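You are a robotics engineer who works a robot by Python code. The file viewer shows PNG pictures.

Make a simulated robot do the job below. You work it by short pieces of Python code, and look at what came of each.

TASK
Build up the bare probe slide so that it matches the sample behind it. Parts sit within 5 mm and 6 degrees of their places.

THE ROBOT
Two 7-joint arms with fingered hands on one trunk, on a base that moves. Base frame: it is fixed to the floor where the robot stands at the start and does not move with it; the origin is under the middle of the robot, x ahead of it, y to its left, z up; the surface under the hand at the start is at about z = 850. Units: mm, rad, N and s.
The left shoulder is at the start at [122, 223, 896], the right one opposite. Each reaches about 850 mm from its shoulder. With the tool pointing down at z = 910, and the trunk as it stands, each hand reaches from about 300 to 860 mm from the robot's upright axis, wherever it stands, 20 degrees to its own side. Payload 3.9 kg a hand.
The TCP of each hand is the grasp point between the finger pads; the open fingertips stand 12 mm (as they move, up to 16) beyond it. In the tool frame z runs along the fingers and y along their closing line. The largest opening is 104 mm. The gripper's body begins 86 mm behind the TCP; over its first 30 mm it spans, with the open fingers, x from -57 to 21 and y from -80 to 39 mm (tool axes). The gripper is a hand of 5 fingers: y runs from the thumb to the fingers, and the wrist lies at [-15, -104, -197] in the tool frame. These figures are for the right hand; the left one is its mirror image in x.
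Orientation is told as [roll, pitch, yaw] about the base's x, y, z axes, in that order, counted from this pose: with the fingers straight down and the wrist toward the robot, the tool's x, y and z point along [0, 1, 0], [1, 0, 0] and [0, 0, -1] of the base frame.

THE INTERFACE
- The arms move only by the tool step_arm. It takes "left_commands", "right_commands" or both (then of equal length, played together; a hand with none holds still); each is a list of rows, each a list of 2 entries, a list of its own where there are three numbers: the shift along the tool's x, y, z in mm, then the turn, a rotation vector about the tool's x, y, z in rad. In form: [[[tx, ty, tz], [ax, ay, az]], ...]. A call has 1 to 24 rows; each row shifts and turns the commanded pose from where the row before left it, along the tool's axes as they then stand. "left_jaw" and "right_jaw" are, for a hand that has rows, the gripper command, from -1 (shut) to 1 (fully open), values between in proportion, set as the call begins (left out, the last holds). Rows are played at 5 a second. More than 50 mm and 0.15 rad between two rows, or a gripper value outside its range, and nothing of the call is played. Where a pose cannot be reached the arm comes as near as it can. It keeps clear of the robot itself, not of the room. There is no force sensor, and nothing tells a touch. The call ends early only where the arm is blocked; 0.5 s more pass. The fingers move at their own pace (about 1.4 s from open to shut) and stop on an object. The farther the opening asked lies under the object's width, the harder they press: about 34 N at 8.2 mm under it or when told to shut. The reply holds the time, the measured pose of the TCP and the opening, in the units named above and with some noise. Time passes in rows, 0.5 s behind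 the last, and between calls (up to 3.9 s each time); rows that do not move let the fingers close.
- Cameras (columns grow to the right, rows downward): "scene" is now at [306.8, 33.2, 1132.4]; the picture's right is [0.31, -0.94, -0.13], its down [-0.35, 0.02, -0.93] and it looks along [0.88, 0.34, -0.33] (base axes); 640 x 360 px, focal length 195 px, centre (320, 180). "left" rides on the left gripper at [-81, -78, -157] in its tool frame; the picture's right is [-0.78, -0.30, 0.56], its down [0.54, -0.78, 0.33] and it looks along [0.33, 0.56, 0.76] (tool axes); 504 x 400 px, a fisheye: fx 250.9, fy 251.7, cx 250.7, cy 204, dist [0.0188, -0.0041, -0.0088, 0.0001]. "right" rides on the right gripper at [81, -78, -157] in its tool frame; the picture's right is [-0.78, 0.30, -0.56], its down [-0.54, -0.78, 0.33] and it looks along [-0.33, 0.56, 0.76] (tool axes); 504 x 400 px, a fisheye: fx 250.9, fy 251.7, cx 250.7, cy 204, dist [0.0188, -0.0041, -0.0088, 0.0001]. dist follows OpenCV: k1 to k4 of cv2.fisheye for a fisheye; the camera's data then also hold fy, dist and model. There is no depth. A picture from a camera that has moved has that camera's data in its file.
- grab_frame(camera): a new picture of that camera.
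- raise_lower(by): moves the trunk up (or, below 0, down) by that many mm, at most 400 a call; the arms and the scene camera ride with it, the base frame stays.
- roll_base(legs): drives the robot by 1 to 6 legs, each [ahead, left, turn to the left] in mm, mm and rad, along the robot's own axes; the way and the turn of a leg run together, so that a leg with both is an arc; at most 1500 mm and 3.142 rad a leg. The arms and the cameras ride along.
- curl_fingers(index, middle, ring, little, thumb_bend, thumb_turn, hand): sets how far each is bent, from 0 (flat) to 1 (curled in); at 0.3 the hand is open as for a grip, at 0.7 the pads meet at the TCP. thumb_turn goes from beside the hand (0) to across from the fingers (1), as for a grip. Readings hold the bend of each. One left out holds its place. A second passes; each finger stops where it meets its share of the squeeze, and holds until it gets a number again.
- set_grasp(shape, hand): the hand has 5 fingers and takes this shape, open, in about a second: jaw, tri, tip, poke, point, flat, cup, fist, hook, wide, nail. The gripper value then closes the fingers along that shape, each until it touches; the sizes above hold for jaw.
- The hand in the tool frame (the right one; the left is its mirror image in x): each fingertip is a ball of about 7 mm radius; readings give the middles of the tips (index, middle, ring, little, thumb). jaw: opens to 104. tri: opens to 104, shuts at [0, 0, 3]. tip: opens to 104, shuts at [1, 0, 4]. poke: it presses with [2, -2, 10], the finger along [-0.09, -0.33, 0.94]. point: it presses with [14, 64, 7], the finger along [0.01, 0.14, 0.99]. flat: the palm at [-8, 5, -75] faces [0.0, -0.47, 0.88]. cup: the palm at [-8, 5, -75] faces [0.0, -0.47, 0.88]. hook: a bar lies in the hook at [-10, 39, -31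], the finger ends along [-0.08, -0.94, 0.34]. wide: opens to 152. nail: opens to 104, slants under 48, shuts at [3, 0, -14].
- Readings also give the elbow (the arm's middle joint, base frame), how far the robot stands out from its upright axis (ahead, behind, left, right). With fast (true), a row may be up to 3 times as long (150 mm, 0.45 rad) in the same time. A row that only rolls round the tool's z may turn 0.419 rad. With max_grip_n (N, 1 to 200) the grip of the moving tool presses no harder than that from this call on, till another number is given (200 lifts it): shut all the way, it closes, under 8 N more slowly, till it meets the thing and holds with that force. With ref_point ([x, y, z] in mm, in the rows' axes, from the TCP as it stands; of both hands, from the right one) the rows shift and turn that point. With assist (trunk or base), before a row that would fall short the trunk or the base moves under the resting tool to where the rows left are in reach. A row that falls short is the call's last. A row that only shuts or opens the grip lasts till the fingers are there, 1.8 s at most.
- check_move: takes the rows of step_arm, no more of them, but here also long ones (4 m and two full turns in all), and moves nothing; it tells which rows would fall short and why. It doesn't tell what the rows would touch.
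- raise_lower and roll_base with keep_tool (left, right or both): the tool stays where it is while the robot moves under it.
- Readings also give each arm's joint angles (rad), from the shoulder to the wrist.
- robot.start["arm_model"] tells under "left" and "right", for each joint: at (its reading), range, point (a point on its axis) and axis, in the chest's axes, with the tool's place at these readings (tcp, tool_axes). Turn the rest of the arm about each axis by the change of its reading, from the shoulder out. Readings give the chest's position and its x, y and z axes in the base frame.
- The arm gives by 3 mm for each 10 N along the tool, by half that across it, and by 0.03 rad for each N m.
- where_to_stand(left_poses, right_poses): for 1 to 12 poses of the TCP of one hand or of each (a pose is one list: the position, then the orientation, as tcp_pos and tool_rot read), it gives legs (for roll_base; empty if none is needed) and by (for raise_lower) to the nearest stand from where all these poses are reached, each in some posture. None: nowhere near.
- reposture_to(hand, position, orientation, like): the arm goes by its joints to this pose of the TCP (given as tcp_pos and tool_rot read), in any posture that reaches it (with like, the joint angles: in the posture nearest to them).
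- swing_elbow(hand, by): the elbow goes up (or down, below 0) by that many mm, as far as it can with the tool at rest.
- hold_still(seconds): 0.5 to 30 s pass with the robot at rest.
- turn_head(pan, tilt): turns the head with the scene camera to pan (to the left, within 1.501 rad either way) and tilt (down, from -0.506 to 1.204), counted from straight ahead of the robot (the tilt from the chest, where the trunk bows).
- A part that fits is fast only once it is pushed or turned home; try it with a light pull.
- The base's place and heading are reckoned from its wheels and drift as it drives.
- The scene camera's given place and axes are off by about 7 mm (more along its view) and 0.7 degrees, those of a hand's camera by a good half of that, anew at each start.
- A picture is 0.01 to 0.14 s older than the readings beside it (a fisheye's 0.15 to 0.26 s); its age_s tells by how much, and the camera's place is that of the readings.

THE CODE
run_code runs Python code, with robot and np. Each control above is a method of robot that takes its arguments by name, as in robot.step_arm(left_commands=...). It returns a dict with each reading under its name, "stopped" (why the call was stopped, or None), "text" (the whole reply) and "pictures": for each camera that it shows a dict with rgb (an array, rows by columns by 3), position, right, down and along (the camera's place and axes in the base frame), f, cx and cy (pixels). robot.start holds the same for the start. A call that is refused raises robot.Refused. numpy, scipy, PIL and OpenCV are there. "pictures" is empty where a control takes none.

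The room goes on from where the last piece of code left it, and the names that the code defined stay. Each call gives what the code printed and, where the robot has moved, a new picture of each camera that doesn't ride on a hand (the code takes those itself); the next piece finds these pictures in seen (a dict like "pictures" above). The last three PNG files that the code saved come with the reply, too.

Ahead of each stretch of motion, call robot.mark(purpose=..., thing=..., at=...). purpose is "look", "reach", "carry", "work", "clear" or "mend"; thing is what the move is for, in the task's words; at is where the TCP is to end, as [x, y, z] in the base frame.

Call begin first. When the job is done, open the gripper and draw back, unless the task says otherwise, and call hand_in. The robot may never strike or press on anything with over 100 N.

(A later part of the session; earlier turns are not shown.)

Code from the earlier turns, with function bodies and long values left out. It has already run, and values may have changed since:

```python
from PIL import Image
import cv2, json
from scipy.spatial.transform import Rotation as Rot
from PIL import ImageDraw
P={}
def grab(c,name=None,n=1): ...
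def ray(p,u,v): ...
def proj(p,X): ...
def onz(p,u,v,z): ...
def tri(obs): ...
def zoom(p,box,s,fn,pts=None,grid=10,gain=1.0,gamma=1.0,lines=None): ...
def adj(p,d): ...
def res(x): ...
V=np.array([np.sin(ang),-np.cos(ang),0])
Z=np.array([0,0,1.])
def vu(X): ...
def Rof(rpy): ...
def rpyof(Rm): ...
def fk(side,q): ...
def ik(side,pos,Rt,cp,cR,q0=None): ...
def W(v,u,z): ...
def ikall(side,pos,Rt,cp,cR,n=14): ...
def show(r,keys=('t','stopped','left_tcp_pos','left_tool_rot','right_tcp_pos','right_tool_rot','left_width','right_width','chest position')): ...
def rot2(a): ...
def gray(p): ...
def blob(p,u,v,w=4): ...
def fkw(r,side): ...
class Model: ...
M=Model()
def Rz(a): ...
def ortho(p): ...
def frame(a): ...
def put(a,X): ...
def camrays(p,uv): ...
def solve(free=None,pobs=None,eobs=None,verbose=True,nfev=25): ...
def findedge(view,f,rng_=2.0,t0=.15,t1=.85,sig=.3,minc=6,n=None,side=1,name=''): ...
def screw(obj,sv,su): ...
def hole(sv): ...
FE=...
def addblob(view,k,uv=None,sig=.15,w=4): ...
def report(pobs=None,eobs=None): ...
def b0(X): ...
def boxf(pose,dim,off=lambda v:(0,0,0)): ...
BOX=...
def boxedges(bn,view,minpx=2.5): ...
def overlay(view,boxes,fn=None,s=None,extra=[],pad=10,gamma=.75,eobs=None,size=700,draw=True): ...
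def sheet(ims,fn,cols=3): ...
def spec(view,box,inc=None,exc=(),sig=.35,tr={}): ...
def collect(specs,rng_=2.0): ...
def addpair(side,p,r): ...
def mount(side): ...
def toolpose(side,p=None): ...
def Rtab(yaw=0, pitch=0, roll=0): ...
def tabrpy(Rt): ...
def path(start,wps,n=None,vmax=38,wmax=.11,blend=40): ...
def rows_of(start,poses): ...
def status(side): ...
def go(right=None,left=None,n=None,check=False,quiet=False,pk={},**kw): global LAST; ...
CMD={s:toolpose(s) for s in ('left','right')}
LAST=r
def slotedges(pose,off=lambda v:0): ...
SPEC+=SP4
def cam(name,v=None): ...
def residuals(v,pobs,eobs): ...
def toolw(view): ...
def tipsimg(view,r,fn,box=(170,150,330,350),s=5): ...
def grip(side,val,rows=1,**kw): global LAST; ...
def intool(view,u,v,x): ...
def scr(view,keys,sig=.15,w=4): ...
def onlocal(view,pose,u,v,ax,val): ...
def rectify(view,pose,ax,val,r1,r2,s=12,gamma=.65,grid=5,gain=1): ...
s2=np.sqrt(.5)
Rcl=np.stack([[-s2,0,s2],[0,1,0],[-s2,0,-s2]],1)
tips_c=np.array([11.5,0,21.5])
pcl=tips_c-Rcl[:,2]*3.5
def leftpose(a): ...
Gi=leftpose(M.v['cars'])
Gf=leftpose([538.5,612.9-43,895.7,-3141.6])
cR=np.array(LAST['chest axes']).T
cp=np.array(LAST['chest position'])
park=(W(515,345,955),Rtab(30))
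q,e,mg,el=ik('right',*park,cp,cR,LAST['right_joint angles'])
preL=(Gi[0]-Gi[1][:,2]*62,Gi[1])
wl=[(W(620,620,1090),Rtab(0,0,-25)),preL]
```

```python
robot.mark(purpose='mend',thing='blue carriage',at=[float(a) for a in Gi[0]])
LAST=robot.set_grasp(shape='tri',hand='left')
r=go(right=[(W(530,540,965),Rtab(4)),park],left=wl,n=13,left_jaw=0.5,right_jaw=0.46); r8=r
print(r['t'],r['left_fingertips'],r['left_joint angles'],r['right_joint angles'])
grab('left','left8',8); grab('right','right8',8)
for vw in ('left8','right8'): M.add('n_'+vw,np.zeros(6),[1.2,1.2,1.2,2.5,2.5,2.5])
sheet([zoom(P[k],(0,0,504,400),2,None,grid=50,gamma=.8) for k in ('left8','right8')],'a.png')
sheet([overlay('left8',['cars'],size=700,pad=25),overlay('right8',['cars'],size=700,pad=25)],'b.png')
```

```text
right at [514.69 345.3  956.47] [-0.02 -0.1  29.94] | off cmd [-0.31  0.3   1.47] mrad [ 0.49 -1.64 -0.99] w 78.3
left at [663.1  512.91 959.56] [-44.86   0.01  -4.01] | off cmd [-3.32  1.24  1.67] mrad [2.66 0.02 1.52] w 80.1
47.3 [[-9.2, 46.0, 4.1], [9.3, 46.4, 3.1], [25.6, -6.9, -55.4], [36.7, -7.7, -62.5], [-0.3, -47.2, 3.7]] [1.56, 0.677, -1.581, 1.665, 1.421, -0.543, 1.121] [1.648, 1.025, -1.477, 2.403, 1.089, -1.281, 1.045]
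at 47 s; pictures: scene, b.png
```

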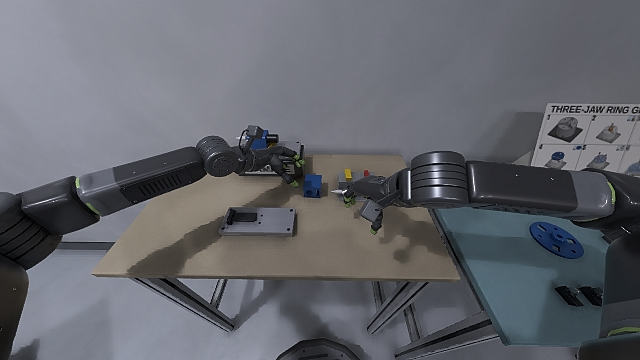

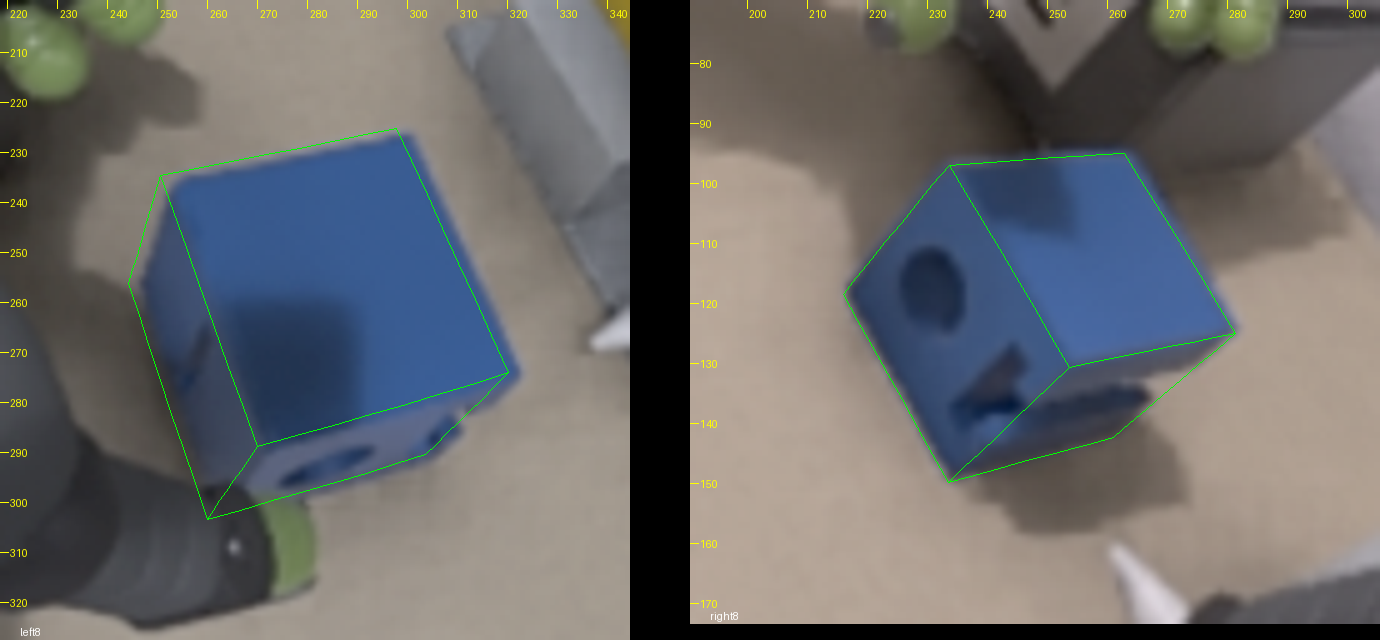

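View /workdir/runs/start0/a.png

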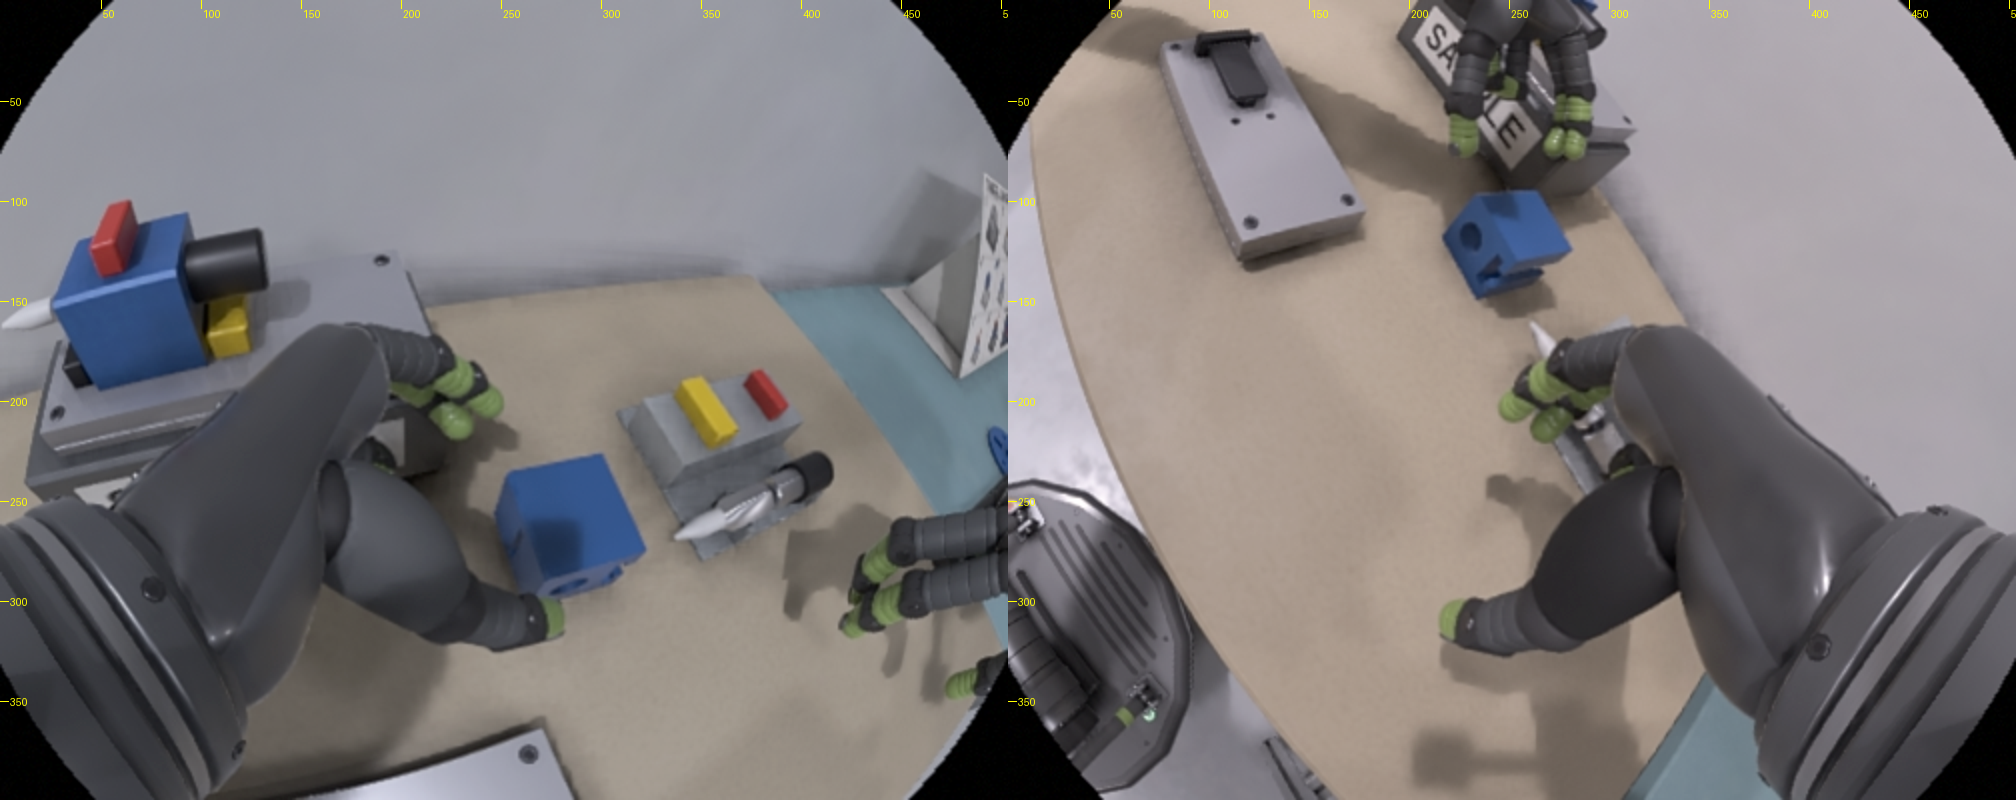

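```python
M.add('cdim',[47.5,56.3,51],[1,1,1])
S8=[('left8','cars',None,('LB','RT','FT','NT'),.3,{}),('right8','cars',None,(),.3,{})]
print({k:list(boxedges('cars',k)) for k in ('left8','right8')})
S8=[('left8','cars',('FL','FB','LT','NT','NR','FR'),(),.3,{'NT':(.3,.9),'NR':(.2,.7)}),('right8','cars',('FL','FB','NB','NR','NT','FR','RT'),(),.3,{})]
for rg_ in (3.5,2):
    eo=collect(S8,rg_); solve(['cars','n_left8','n_right8'],pobs=[],eobs=eo,verbose=False,nfev=3)
SPEC+=S8
for vw in ('left8','right8'):
    print(vw,{k:np.round(proj(cam(vw),FE[k](M.v))[0],1).tolist() for k in FE})
sheet([overlay('left8',['cars'],size=600,pad=15,eobs=eo),overlay('right8',['cars'],size=600,pad=15,eobs=eo)],'b.png')
tipsimg('left8',r8,'c.png',box=(190,170,330,340),s=5)
zoom(P['right8'],(60,0,400,260),4,'d.png',gamma=.7)
```

```text
{'left8': ['RB', 'RT', 'LT', 'NT', 'FB', 'FT', 'NR', 'FR', 'FL'], 'right8': ['RB', 'RT', 'LB', 'NB', 'FB', 'FT', 'NR', 'FR', 'FL']}
left8 {'pNR': [289.2, 433.6], 'pFR': [262.6, 374.7], 'pNL': [104.0, 472.3], 'pFL': [79.3, 414.6], 'hN': [191.8, 446.0], 'hF': [181.5, 422.2], 'sNR': [202.6, 167.4], 'sFR': [189.1, 128.8], 'sNL': [27.6, 205.5], 'sFL': [38.8, 160.2]}
right8 {'pNR': [122.1, 111.2], 'pFR': [170.3, 99.9], 'pNL': [84.1, 23.1], 'pFL': [123.8, 18.9], 'hN': [114.2, 60.7], 'hF': [131.5, 58.1], 'sNR': [290.7, 57.9], 'sFR': [309.6, 59.8], 'sNL': [233.0, -7.9], 'sFL': [255.6, -2.0]}
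at 47 s; pictures: b.png, c.png, d.png
```

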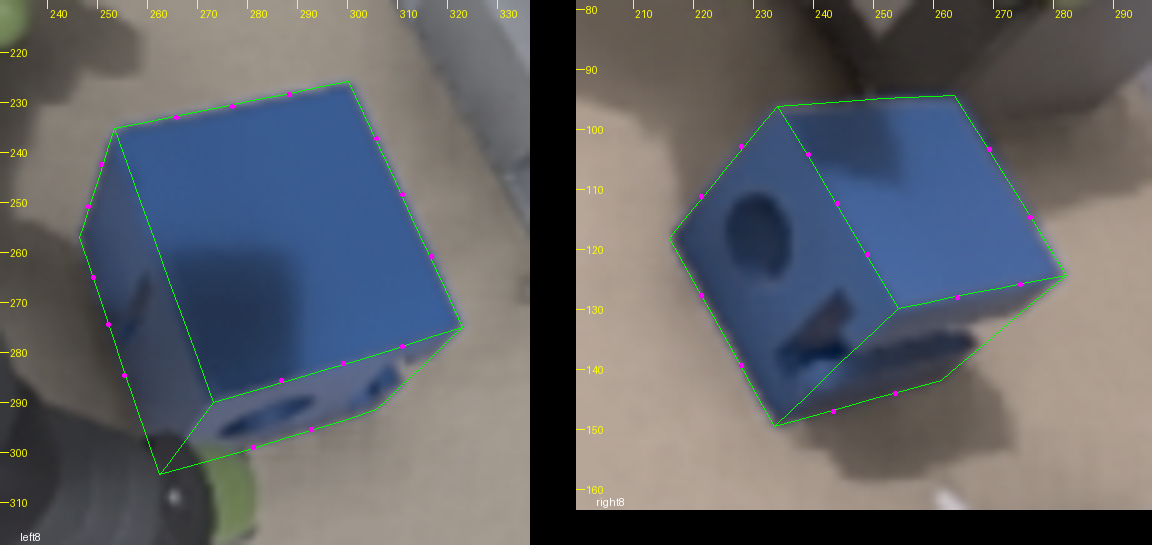

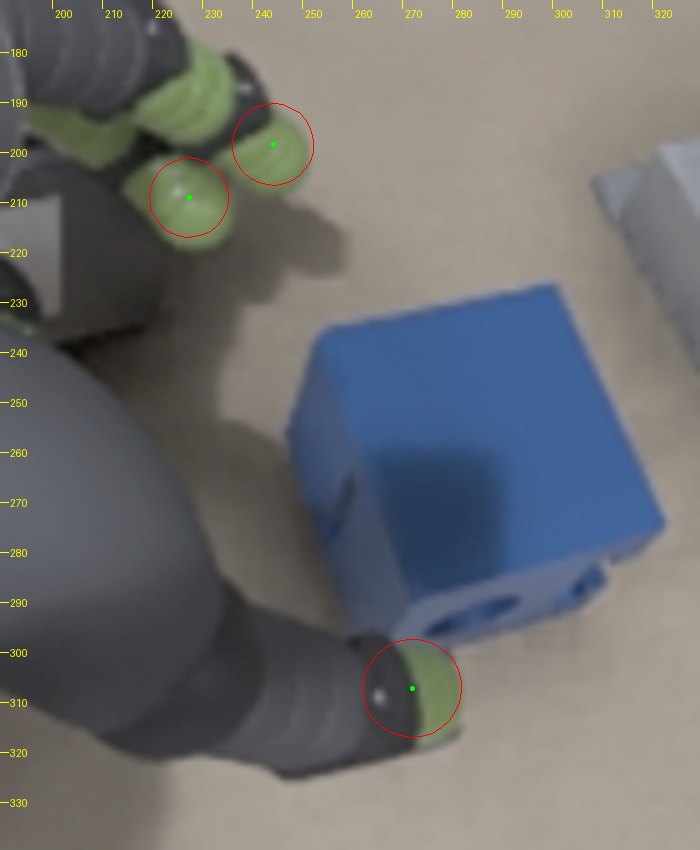

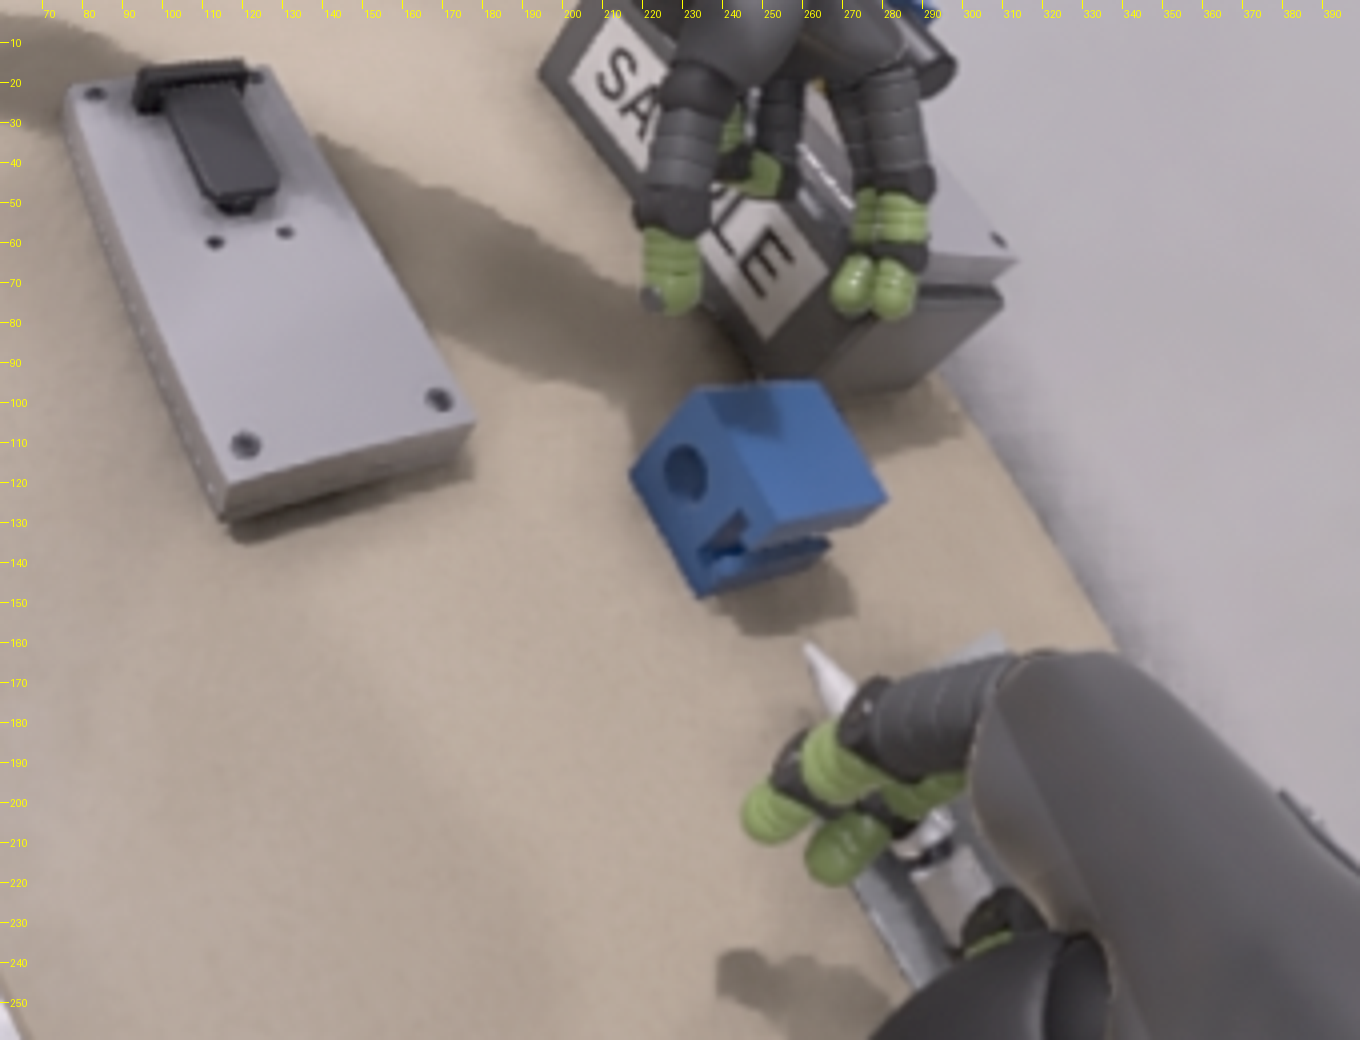

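```python
for k,uv in dict(pNR=(120.9,110.8),pFR=(169.4,99.3),pNL=(83.4,22.7),hN=(113.3,60),hF=(130.7,57.5),sFR=(309,59.3)).items(): addblob('right8',k,uv,sig=.25,w=4) if k!='sFR' else M.pobs.append(dict(view='right8',f=FE[k],uv=np.array(uv),sig=.3,name=k))
for k,uv in dict(pFR=(264.2,376.5),sFR=(190.5,129.7),sNL=(28.3,206)).items(): addblob('left8',k,uv,sig=.25,w=5)
spec('left8','yel'); spec('left8','red'); spec('left8','rack',inc=('NT','LT')); spec('left8','sred'); spec('left8','scar',inc=('NB','NL','NR','LT','FT'),tr={'LT':(.3,.9),'FT':(.05,.25)}); spec('left8','syel',inc=('NB','RB'),tr={'RB':(.05,.5)})
spec('right8','plate',inc=('FT','RT'))
for rg_ in (2.5,1.5):
    M.eobs=collect(SPEC,rg_); solve(verbose=rg_<2,nfev=3)
for k in ('n_left8','n_right8'): print(k,M.v[k])
Gi=leftpose(M.v['cars']); p,Rt=toolw('left8')
print('move in tool',Rt.T@(Gi[0]-p),Rot.from_matrix(Rt.T@Gi[1]).as_rotvec()*1000)
T=np.array(r8['left_fingertips'])@Rt.T+p
zoom(cam('right8'),(205,40,305,100),10,'a.png',pts=T,gamma=.7)
tipsimg('left8',r8,'b.png',box=(190,170,330,340),s=5)
```

```text
miss left8 pFR (264.2, 376.5) (np.float64(290.19108865802394), np.float64(387.1837131698685), np.float64(20040.19449615239))
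m_left [ 0.4   0.07  0.51 -0.91  1.55  2.43] +- [1.12 1.16 1.08 2.02 1.94 2.19]
m_right [-1.41 -1.25 -1.06 -1.39  3.17  1.19] +- [1.07 1.02 1.01 1.77 1.77 1.99]
m_scene [ 1.57  0.86 -6.    9.48  8.81 11.17] +- [2.59 2.72 1.75 4.71 4.29 2.99]
base0 [-7.   -7.78 -6.41] +- [1.18 1.7  1.98]
plate [538.49 613.68 896.08  -3.83] +- [1.02 0.98 0.91 2.39]
samp [779.49 612.98 966.4   -1.55] +- [0.97 0.89 0.9  2.59]
pdim [31.07 85.92 12.01 -5.91  0.99] +- [0.06 0.12 0.11 0.14 0.15]
car [ 778.84  176.85  875.03 1386.78] +- [1.11 0.94 1.01 4.72]
cdim [47.38 56.52 51.81] +- [0.19 0.16 0.19]
yel [698.32 356.7  910.82  -4.89] +- [ 0.95  0.89  0.9  13.12]
ydim [42.77 17.59 14.69] +- [0.25 0.29 0.3 ]
red [698.2  296.5  910.65  -5.56] +- [ 0.99  0.91  0.92 17.72]
rdim [33.46 11.04 14.41] +- [0.23 0.18 0.23]
rack [697.15 326.86 876.37  -2.55] +- [2.22 0.9  4.02 7.97]
kdim [ 48.   120.53  33.01] +- [3.98 0.43 3.92]
sloc [34.6  -4.54  0.67  1.29] +- [0.18 0.32 0.28 0.26]
pbox [ 80.99 190.77  16.  ] +- [0.29 0.42 4.  ]
slot [-0.25 14.4   2.39] +- [0.15 0.19 0.1 ]
cars [  661.1    443.55   900.27 -1644.23    -0.05 -1571.04] +- [0.97 0.9  0.83 7.8  0.99 0.99]
chi2 321.1 n 650 it 2
n_left8 [-0.61 -0.04  0.64  1.33 -0.49 -1.22]
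n_right8 [-0.28  0.96  1.69 -0.04 -0.52  1.27]
move in tool [-0.72  2.04 64.06] [ 4.03 -2.02  2.92]
at 47 s; pictures: a.png, b.png
```

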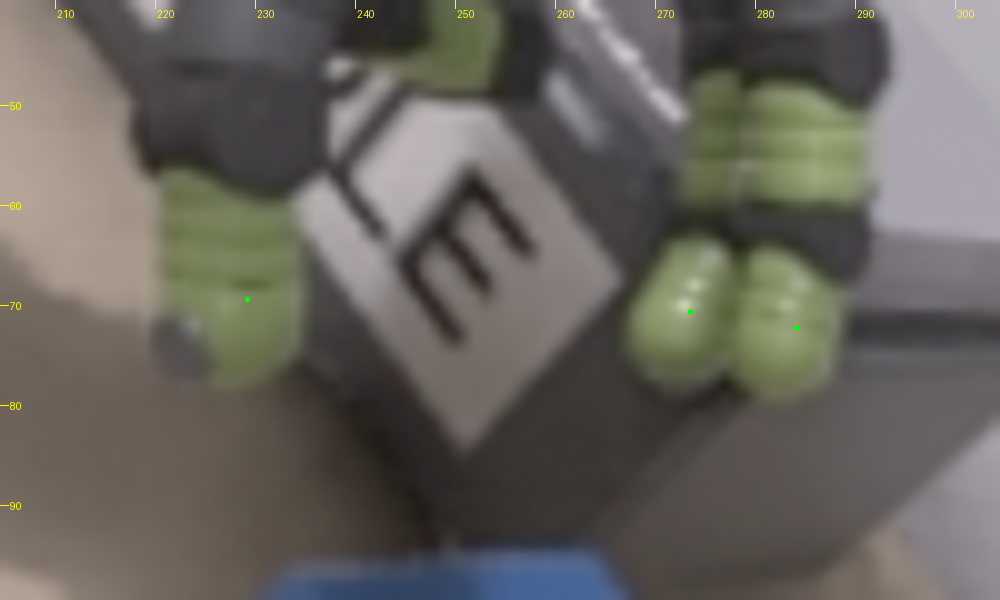

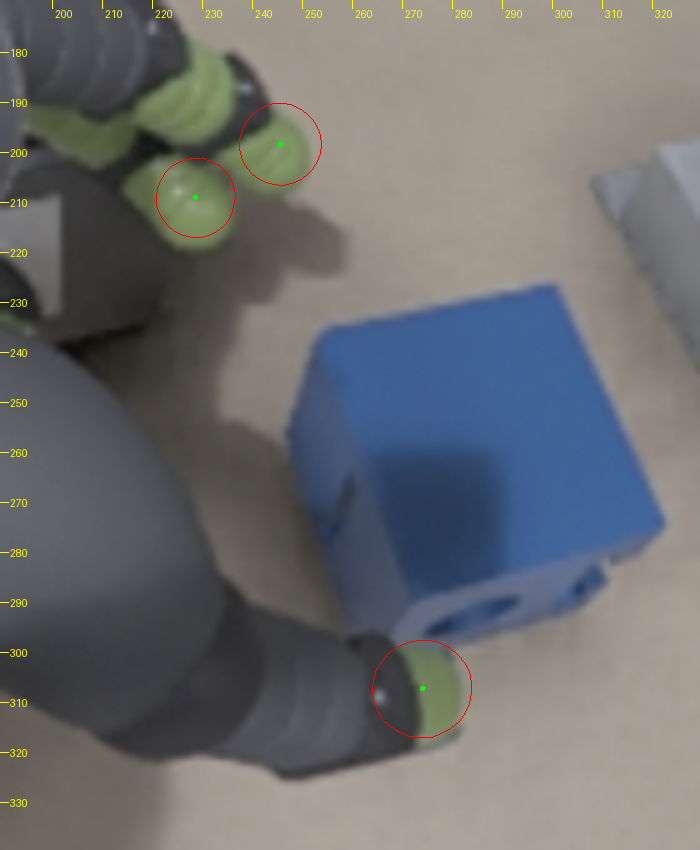

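```python
p0,Rt0=toolpose('left')
tg=CMD['left'][0]+Rt0@np.array([-1.5,3.3,64.0])
go(left=[(tg,CMD['left'][1])],n=4)
grab('left','left9',4); grab('right','right9',4)
r10=grip('left',-0.08)
grab('left','left10',4); grab('right','right10',4)
r11=go(left=[(tg+Z*6,CMD['left'][1])],n=2); print(r11['left_fingertips'],r11['t'])
grab('left','left11',2); grab('right','right11',2)
r12=robot.hold_still(seconds=1.5); LAST=r12; print(r12['left_fingertips'],r12['left_width'],r12['t'])
grab('left','left12',2); grab('right','right12',2)
sheet([zoom(P['left%d'%k],(185,185,320,330),3,None,gamma=.7) for k in (9,10,11,12)]+[zoom(P['right%d'%k],(190,70,300,170),4,None,gamma=.7) for k in (9,10,11,12)],'a.png',cols=4)
```

```text
left at [665.88 464.37 913.15] [-44.78  -0.03  -4.07] | off cmd [-0.58 -0.98 -0.43] mrad [ 4.04 -0.88  0.46] w 80.4
left at [665.3  467.05 914.69] [-44.84   0.05  -3.99] | off cmd [-1.17  1.7   1.11] mrad [3.04 0.68 1.92] w 45.1
[[-8.8, 31.9, 3.4], [8.4, 30.1, 3.3], [25.7, -6.8, -61.2], [36.1, -7.2, -67.3], [-0.3, -32.6, 2.9]] [0.5, 0.53, 0.99, 1.0, 0.55, 1.0]
left at [663.26 465.86 919.53] [-44.94   0.17  -4.05] | off cmd [-3.2   0.51 -0.06] mrad [1.45 2.8  0.75] w 49.0
[[-8.8, 31.9, 3.4], [9.2, 29.3, 3.4], [24.9, -4.9, -63.3], [36.9, -6.2, -67.1], [-0.2, -35.2, 3.0]] 51.0
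[[-8.8, 31.9, 3.4], [8.9, 29.3, 4.2], [25.4, -6.0, -63.4], [35.9, -6.2, -67.7], [-0.2, -35.2, 3.0]] 49.1 52.5
at 52 s; pictures: scene, a.png
```

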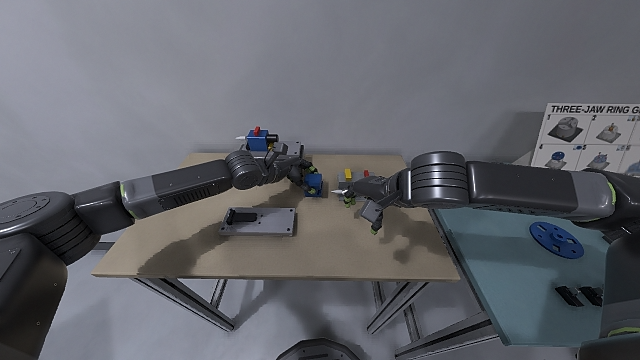

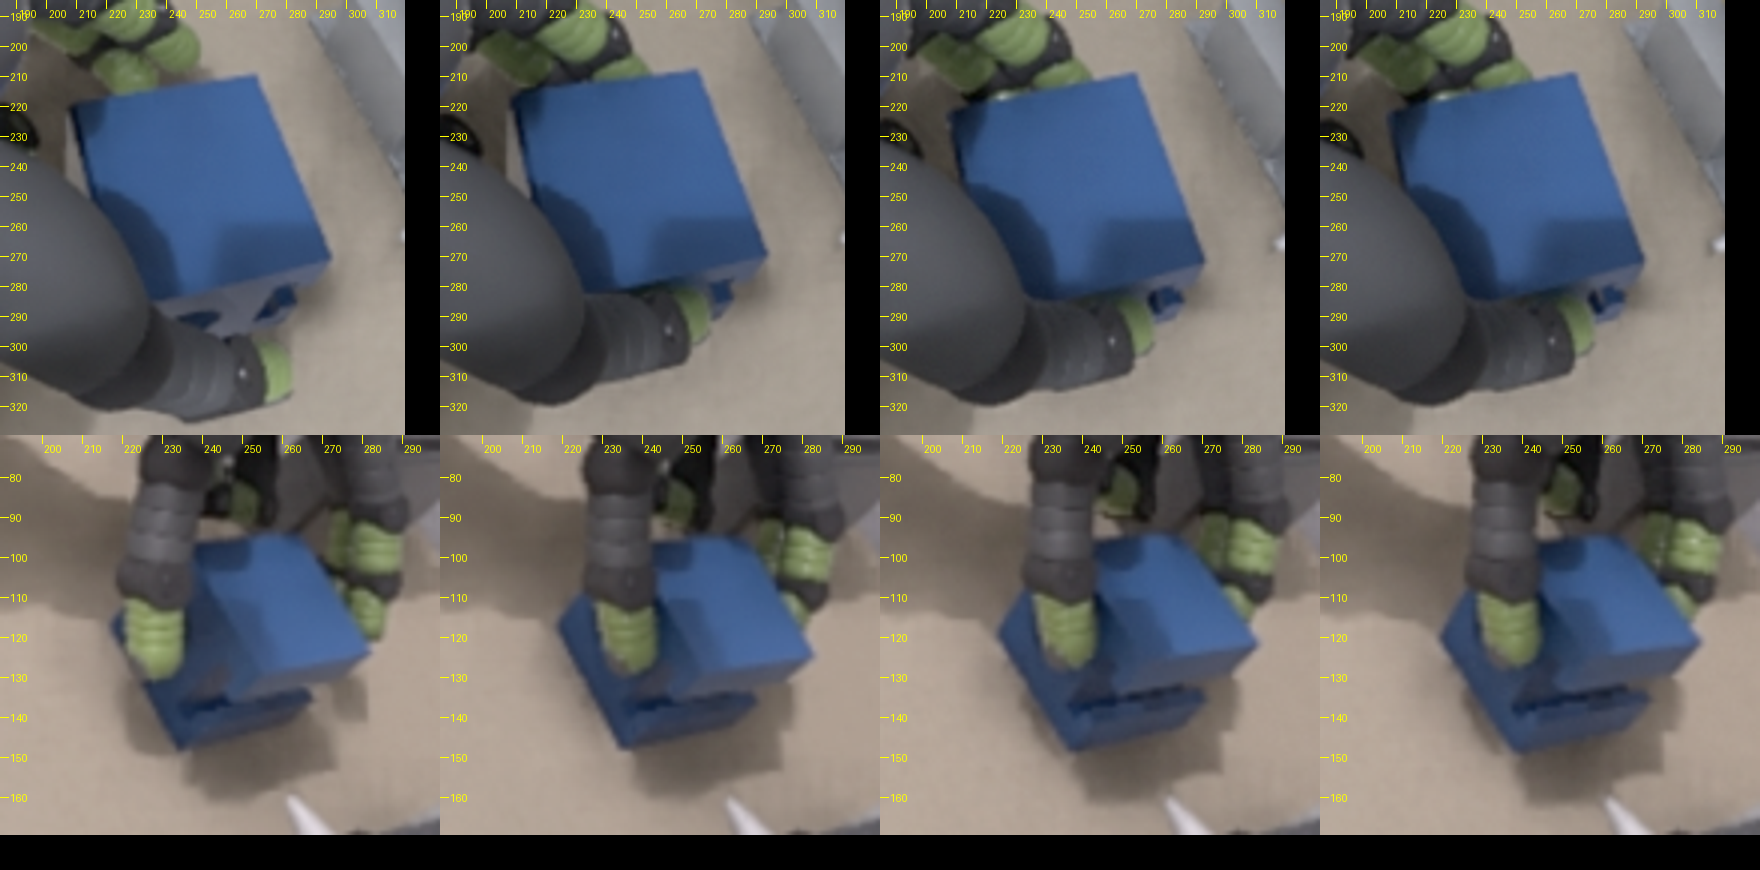

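```python
def addview(vw,like=None):
    M.add('n_'+vw,np.zeros(6),[1.2,1.2,1.2,2.5,2.5,2.5])
    if like: M.v['n_'+vw]=M.v['n_'+like].copy()
def fitbox(name,dim,init,specs,sig=[10,10,10,200,200,200],rngs=(3.5,2,1.5),extra=[]):
    M.add(name,init,sig); BOX[name]=boxf(name,dim)
    sp=[(vw,name,inc,(),.3,tr) for vw,inc,tr in specs]
    for rg_ in rngs:
        eo=collect(sp,rg_); solve([name]+extra,pobs=[],eobs=eo,verbose=False,nfev=5)
    return eo
ims=[];init=M.v['cars']
for k in (9,10,11,12):
    addview('left%d'%k,'left8'); addview('right%d'%k,'right8')
    eo=fitbox('c%d'%k,'cdim',init,[('left%d'%k,('FL','FB','FR'),{'FR':(.05,.35)}),('right%d'%k,('FB','NB','NR','FL'),{'NR':(.05,.5),'FL':(.1,.7)})])
    init=M.v['c%d'%k]; p,Rt=toolw('left%d'%k); o,Rm=frame(init)
    print(k,init,'centre',vu(o+Rm@[0,0,26]),'in tool',Rt.T@(o+Rm@[0,0,26]-p),Rot.from_matrix(Rt.T@Rm@Rcl).as_rotvec()*57.3,'lowest',min(BOX['c%d'%k](M.v,s)[2] for s in [(a,b,c) for a in(-1,1) for b in(-1,1) for c in(-1,1)]))
    ims+=[overlay('left%d'%k,['c%d'%k],eobs=eo,size=430),overlay('right%d'%k,['c%d'%k],eobs=eo,size=430)]
sheet(ims[::2]+ims[1::2],'a.png',cols=4)
```

```text
9 [  664.03   441.42   899.1  -1706.7     98.94 -1568.66] centre [665.92 467.35 899.07] in tool [11.44 -0.99  7.84] [-2.36 -0.25  2.62] lowest 873.623201421801
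10 [  666.35   442.19   897.19 -1696.26    17.27 -1566.93] centre [669.32 468.02 897.29] in tool [12.57  3.15 11.4 ] [1.43 0.08 2.33] lowest 873.1914850797839
11 [  662.06   440.9    904.01 -1706.37    27.   -1664.13] centre [665.14 466.6  901.58] in tool [12.7   1.05 12.02] [ 1.36 -5.4   2.64] lowest 875.1322839479024
12 [  661.96   440.35   905.22 -1712.43    28.65 -1703.32] centre [665.17 465.92 901.78] in tool [12.28  1.08 12.38] [ 1.6  -7.62  2.8 ] lowest 874.4144186264574
at 52 s; pictures: a.png
```

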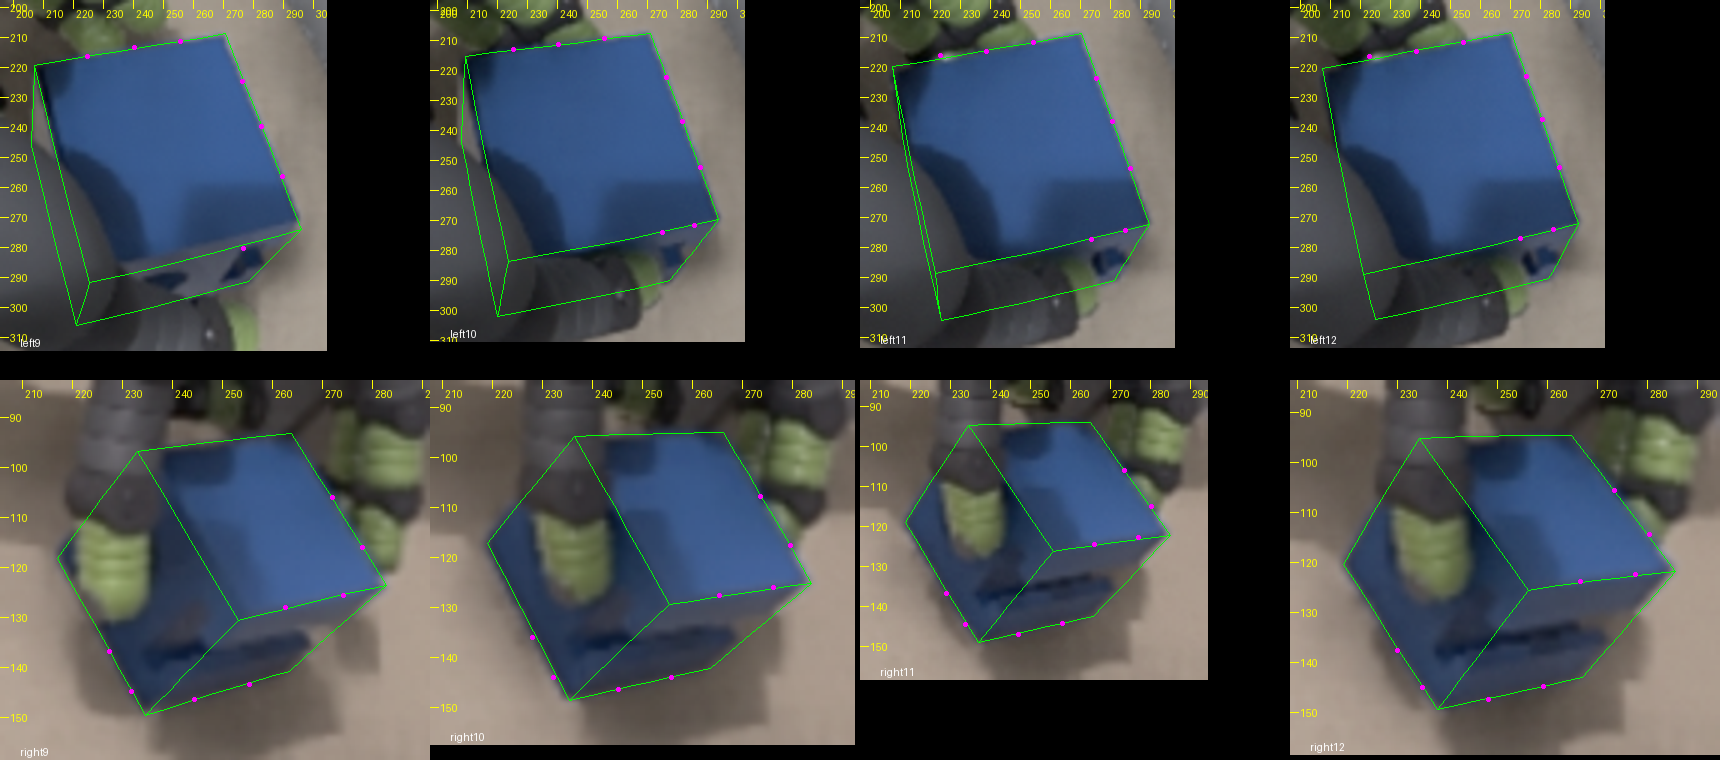

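```python
Rl=CMD['left'][1]
go(left=[(tg+Z*1,Rl)],n=2)
grip('left',0.5)
back=tg-Rl[:,2]*50+Rl[:,0]*14-V*5
go(left=[(tg-Rl[:,2]*25+Rl[:,0]*5-V*3,Rl),(back,Rl)],n=4)
LAST=robot.set_grasp(shape='tip',hand='left'); r13=LAST; print(LAST['left_fingertips'],LAST['left_width'],LAST['left_bend'])
grab('left','left13',6); grab('right','right13',6); addview('left13','left8'); addview('right13','right8')
sheet([overlay('left13',['cars'],size=700,pad=45),overlay('right13',['cars'],size=700,pad=45)],'a.png')
```

```text
left at [664.51 465.8  916.02] [-45.     0.07  -3.95] | off cmd [-1.96  0.45  1.44] mrad [0.25 1.15 2.62] w 49.1
left at [663.36 466.08 915.2 ] [-44.84   0.04  -3.98] | off cmd [-3.11  0.73  0.62] mrad [3.03 0.52 2.14] w 77.1
[[-8.6, 46.4, 4.6], [8.3, 45.9, 4.5], [24.3, -6.9, -55.9], [37.2, -8.5, -62.5], [0.5, -47.8, 2.6]] [0.4, 0.4, 0.96, 0.97, 0.41, 0.99]
left at [661.13 510.59 940.22] [-44.93   0.02  -3.99] | off cmd [-3.57  0.09  1.19] mrad [1.44 0.21 1.93] w 77.0
[[-1.4, 57.8, 2.5], [9.0, -3.7, -42.0], [24.3, -6.9, -55.9], [37.2, -8.5, -62.5], [-0.4, -59.0, 1.6]] 103.9 [0.3, 0.9, 0.95, 0.97, 0.33, 0.97]
at 57 s; pictures: scene, a.png
```

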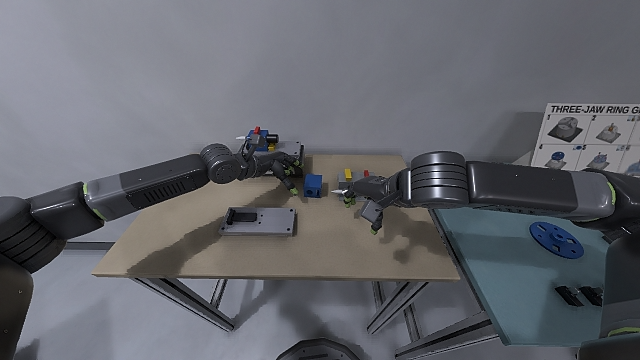

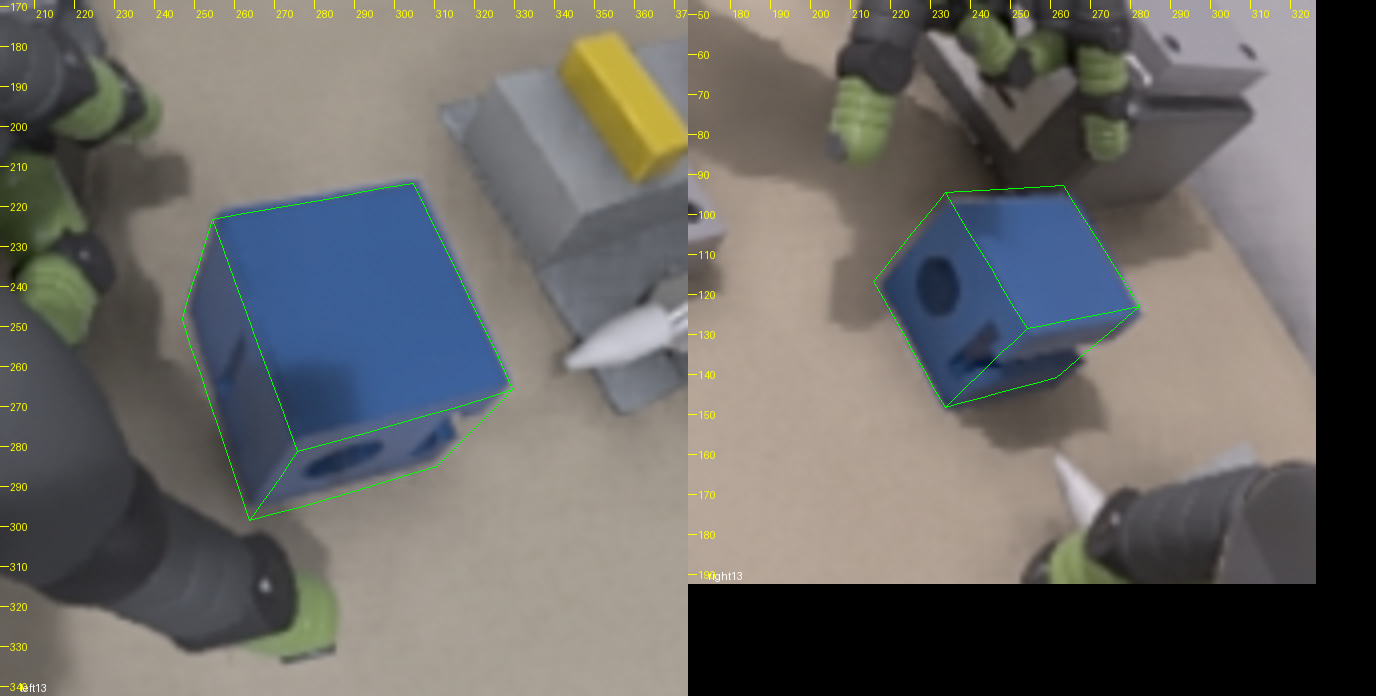

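```python
for k in (8,9,10,11,12,13):
    p=P['right%d'%k]; print(k,p['position'],np.round(p['along'],4).tolist(),np.round(blob(p,120.9,110.8)[:2],2),np.round(blob(p,169.4,99.3)[:2],2),np.round(blob(p,113.3,60)[:2],2))
def anchor(vw,pts,boxes=[],sig=.2):
    n0=len(M.pobs)
    for k in pts:
        if isinstance(k,tuple): addblob(vw,k[0],k[1],sig=sig,w=4)
        else: addblob(vw,k,sig=sig,w=4)
    po=M.pobs[n0:]; del M.pobs[n0:]
    sp=[(vw,b,inc,(),.3,tr) for b,inc,tr in boxes]
    for rg_ in (2.5,1.5):
        eo=collect(sp,rg_); solve(['n_'+vw],pobs=po,eobs=eo,verbose=False,nfev=4)
    print(vw,M.v['n_'+vw]); return po,eo
RP=[('pNR',(120.9,110.8)),('pFR',(169.4,99.3)),('pNL',(83.4,22.7)),('hN',(113.3,60)),('hF',(130.7,57.5))]
anchor('right13',RP,[('plate',('FT','RT'),{})])
anchor('left13',['sFR'],[('yel',None,{}),('red',None,{}),('rack',('NT','LT'),{})])
eo=fitbox('c13','cdim',M.v['cars'],[('left13',('FL','FB','LT','NT','NR','FR'),{'NT':(.2,.9)}),('right13',('FL','FB','NB','NR','FR','RT'),{})],sig=[10,10,.3,200,1,1],extra=['n_left13'])
print(M.v['c13'],M.v['cars'])
o,Rm=frame(M.v['c13']); p,Rt=toolw('left13')
print('bore in tool',Rt.T@(o+Rm@[0,0,35.3]-p),Rot.from_matrix(Rt.T@Rm@Rcl).as_rotvec()*57.3)
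T=np.array(r13['left_fingertips'])@Rt.T+p
sheet([overlay('left13',['c13'],eobs=eo,size=560),overlay('right13',['c13'],eobs=eo,size=560),rectify('right13','c13',1,-28.2,(-30,30),(-6,58),9)],'a.png')
sheet([tipsimg('left13',r13,None,box=(190,170,330,340),s=4),zoom(cam('right13'),(195,45,295,100),8,None,pts=T,gamma=.7)],'b.png')
```

```text
8 [ 514.6  205.1 1113.3] [0.6027, -0.2447, -0.7596] [121.1  110.11] [169.6   99.51] [113.25  60.21]
9 [ 515.4  202.5 1112.2] [0.6019, -0.2449, -0.7602] [121.85 106.89] [170.4   98.76] [113.75  59.56]
10 [ 515.3  203.5 1111.8] [0.6013, -0.2435, -0.7609] [120.96 109.1 ] [169.76  99.25] [113.39  59.97]
11 [ 515.3  203.5 1111.8] [0.6014, -0.2435, -0.7609] [120.88 109.36] [169.63  99.06] [113.14  59.89]
12 [ 515.3  203.5 1111.8] [0.6013, -0.2435, -0.761] [120.9  109.35] [169.6   99.05] [113.14  59.91]
13 [ 515.1  203.8 1111.9] [0.6015, -0.2437, -0.7608] [120.76 108.53] [169.58  99.11] [113.33  59.94]
right13 [-0.23  0.38  0.83  0.98 -0.42 -0.29]
left13 [-1.01 -0.19 -1.2   0.24  0.22 -0.12]
[  661.35   442.01   900.32 -1672.82    -0.08 -1571.1 ] [  661.1    443.55   900.27 -1644.23    -0.05 -1571.04]
bore in tool [ 4.24  5.5  52.78] [ 1.32 -0.12  1.34]
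at 57 s; pictures: a.png, b.png
```

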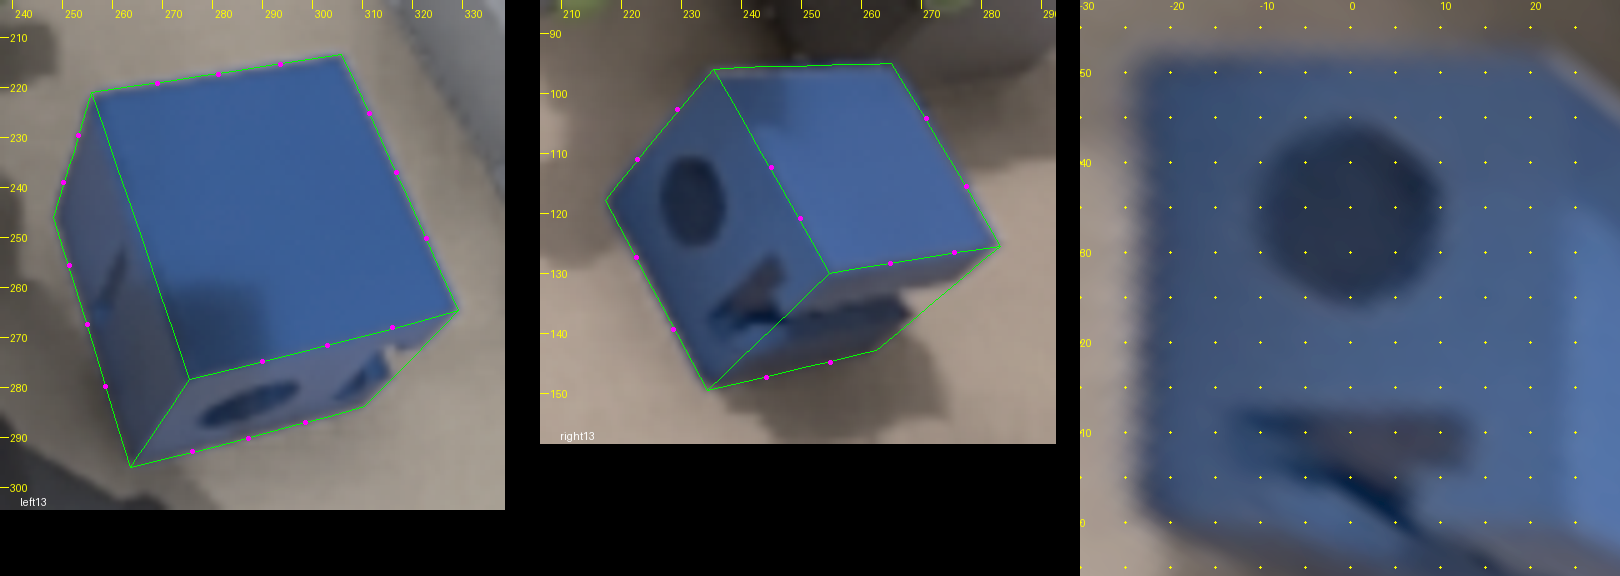

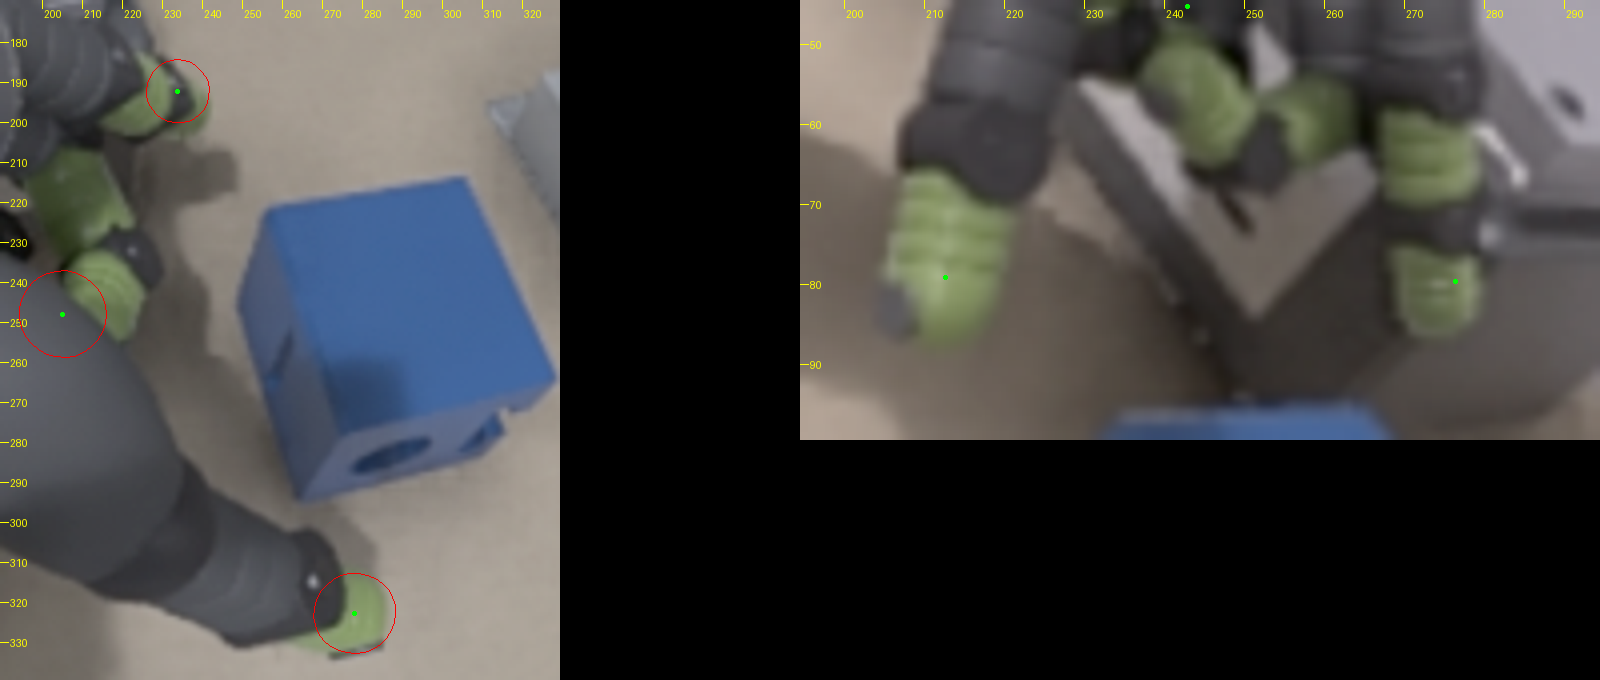

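```python
def tt(a,b):
    X,e=tri([(cam('left13'),*a),(cam('right13'),*b)]); return Rt.T@(X-p),e
print('mid DIP',tt((223,234),(252,63.5)),'mid tip',tt((207,246),(242,54)))
print('index',tt((232.5,196),(273.5,81)),'thumb',tt((276.5,322),(212.5,81)))
def blob(p,u,v,w=4):
    # darkness-weighted centroid against the local median, iterated
    g=gray(p); H,Wd=g.shape
    for it in range(6):
        x0,y0=int(round(u)),int(round(v))
        if x0<w+1 or y0<w+1 or x0>=Wd-w-1 or y0>=H-w-1: return None
        yy,xx=np.mgrid[y0-w-1:y0+w+2,x0-w-1:x0+w+2]; z=g[yy,xx]; rr=np.hypot(xx-u,yy-v)
        bg=np.median(z[(rr>w-.7)&(rr<w+1)]); mn=z[rr<w-1].min()
        wt=np.clip((bg-z)/max(bg-mn,1)-.2,0,.45)*np.clip(w+.5-rr,0,1)
        if wt.sum()<=0: return None
        u,v=(wt*xx).sum()/wt.sum(),(wt*yy).sum()/wt.sum()
    return u,v,bg-mn
for k in (8,9,10,13):
    p_=P['right%d'%k]; print(k,[np.round(blob(p_,*uv,w=w)[:2],2).tolist() for (n_,uv),w in zip(RP,(5,4,3,3,3))])
```

```text
mid DIP (array([  7.91,  13.55, -18.5 ]), array([0.24, 0.24])) mid tip (array([ 16.43,   3.83, -30.77]), array([0.67, 0.67]))
index (array([ 2.76, 57.23,  4.96]), array([0.39, 0.39])) thumb (array([  1.73, -57.62,   3.82]), array([0.07, 0.07]))
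8 [[121.02, 110.98], [169.49, 99.49], [83.6, 23.02], [113.31, 60.07], [130.79, 57.67]]
9 [[121.58, 110.29], [170.18, 98.9], [83.66, 22.5], [113.77, 59.48], [131.04, 56.92]]
10 [[121.2, 110.76], [169.73, 99.43], [83.32, 22.94], [113.42, 59.91], [130.74, 57.22]]
13 [[121.19, 110.81], [169.71, 99.41], [83.48, 22.77], [113.39, 59.89], [130.81, 57.34]]
at 57 s; pictures: none, as the robot has not moved
```

```python
# wanted: fingertip line through the bore axis; measured tips sit at about (2, 0, 4.4) in the tool frame
bore_t=Rt.T@(o+Rm@[0,0,34.3]-p); print(bore_t)
Rn=CMD['left'][1]@Rot.from_rotvec(np.radians([1.3,0,1.3])).as_matrix()
tg=CMD['left'][0]+CMD['left'][1]@(bore_t-[1.5,-0.5,4.4]+[0,0,1.0])
r14=go(left=[(tg-Rn[:,2]*16,Rn)],n=4,left_jaw=0.38); print(r14['left_fingertips'],r14['left_bend'])
grab('left','left14',4); grab('right','right14',4); addview('left14','left13'); addview('right14','right13')
sheet([zoom(P['left14'],(170,170,340,330),5,None,gamma=.7),zoom(P['right14'],(200,60,300,160),8,None,gamma=.7)],'a.png')
```

```text
[ 3.53  5.47 53.48]
left at [667.68 489.29 914.77] [-44.87   0.24  -5.64] | off cmd [-1.71  1.86  1.27] mrad [2.83 3.86 5.2 ] w 74.1
[[-0.3, 42.4, 3.3], [8.6, -4.0, -46.6], [24.7, -7.0, -55.6], [35.3, -7.5, -62.7], [0.1, -44.5, 2.7]] [0.42, 0.93, 0.95, 0.96, 0.41, 1.0]
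at 59 s; pictures: scene, a.png
```

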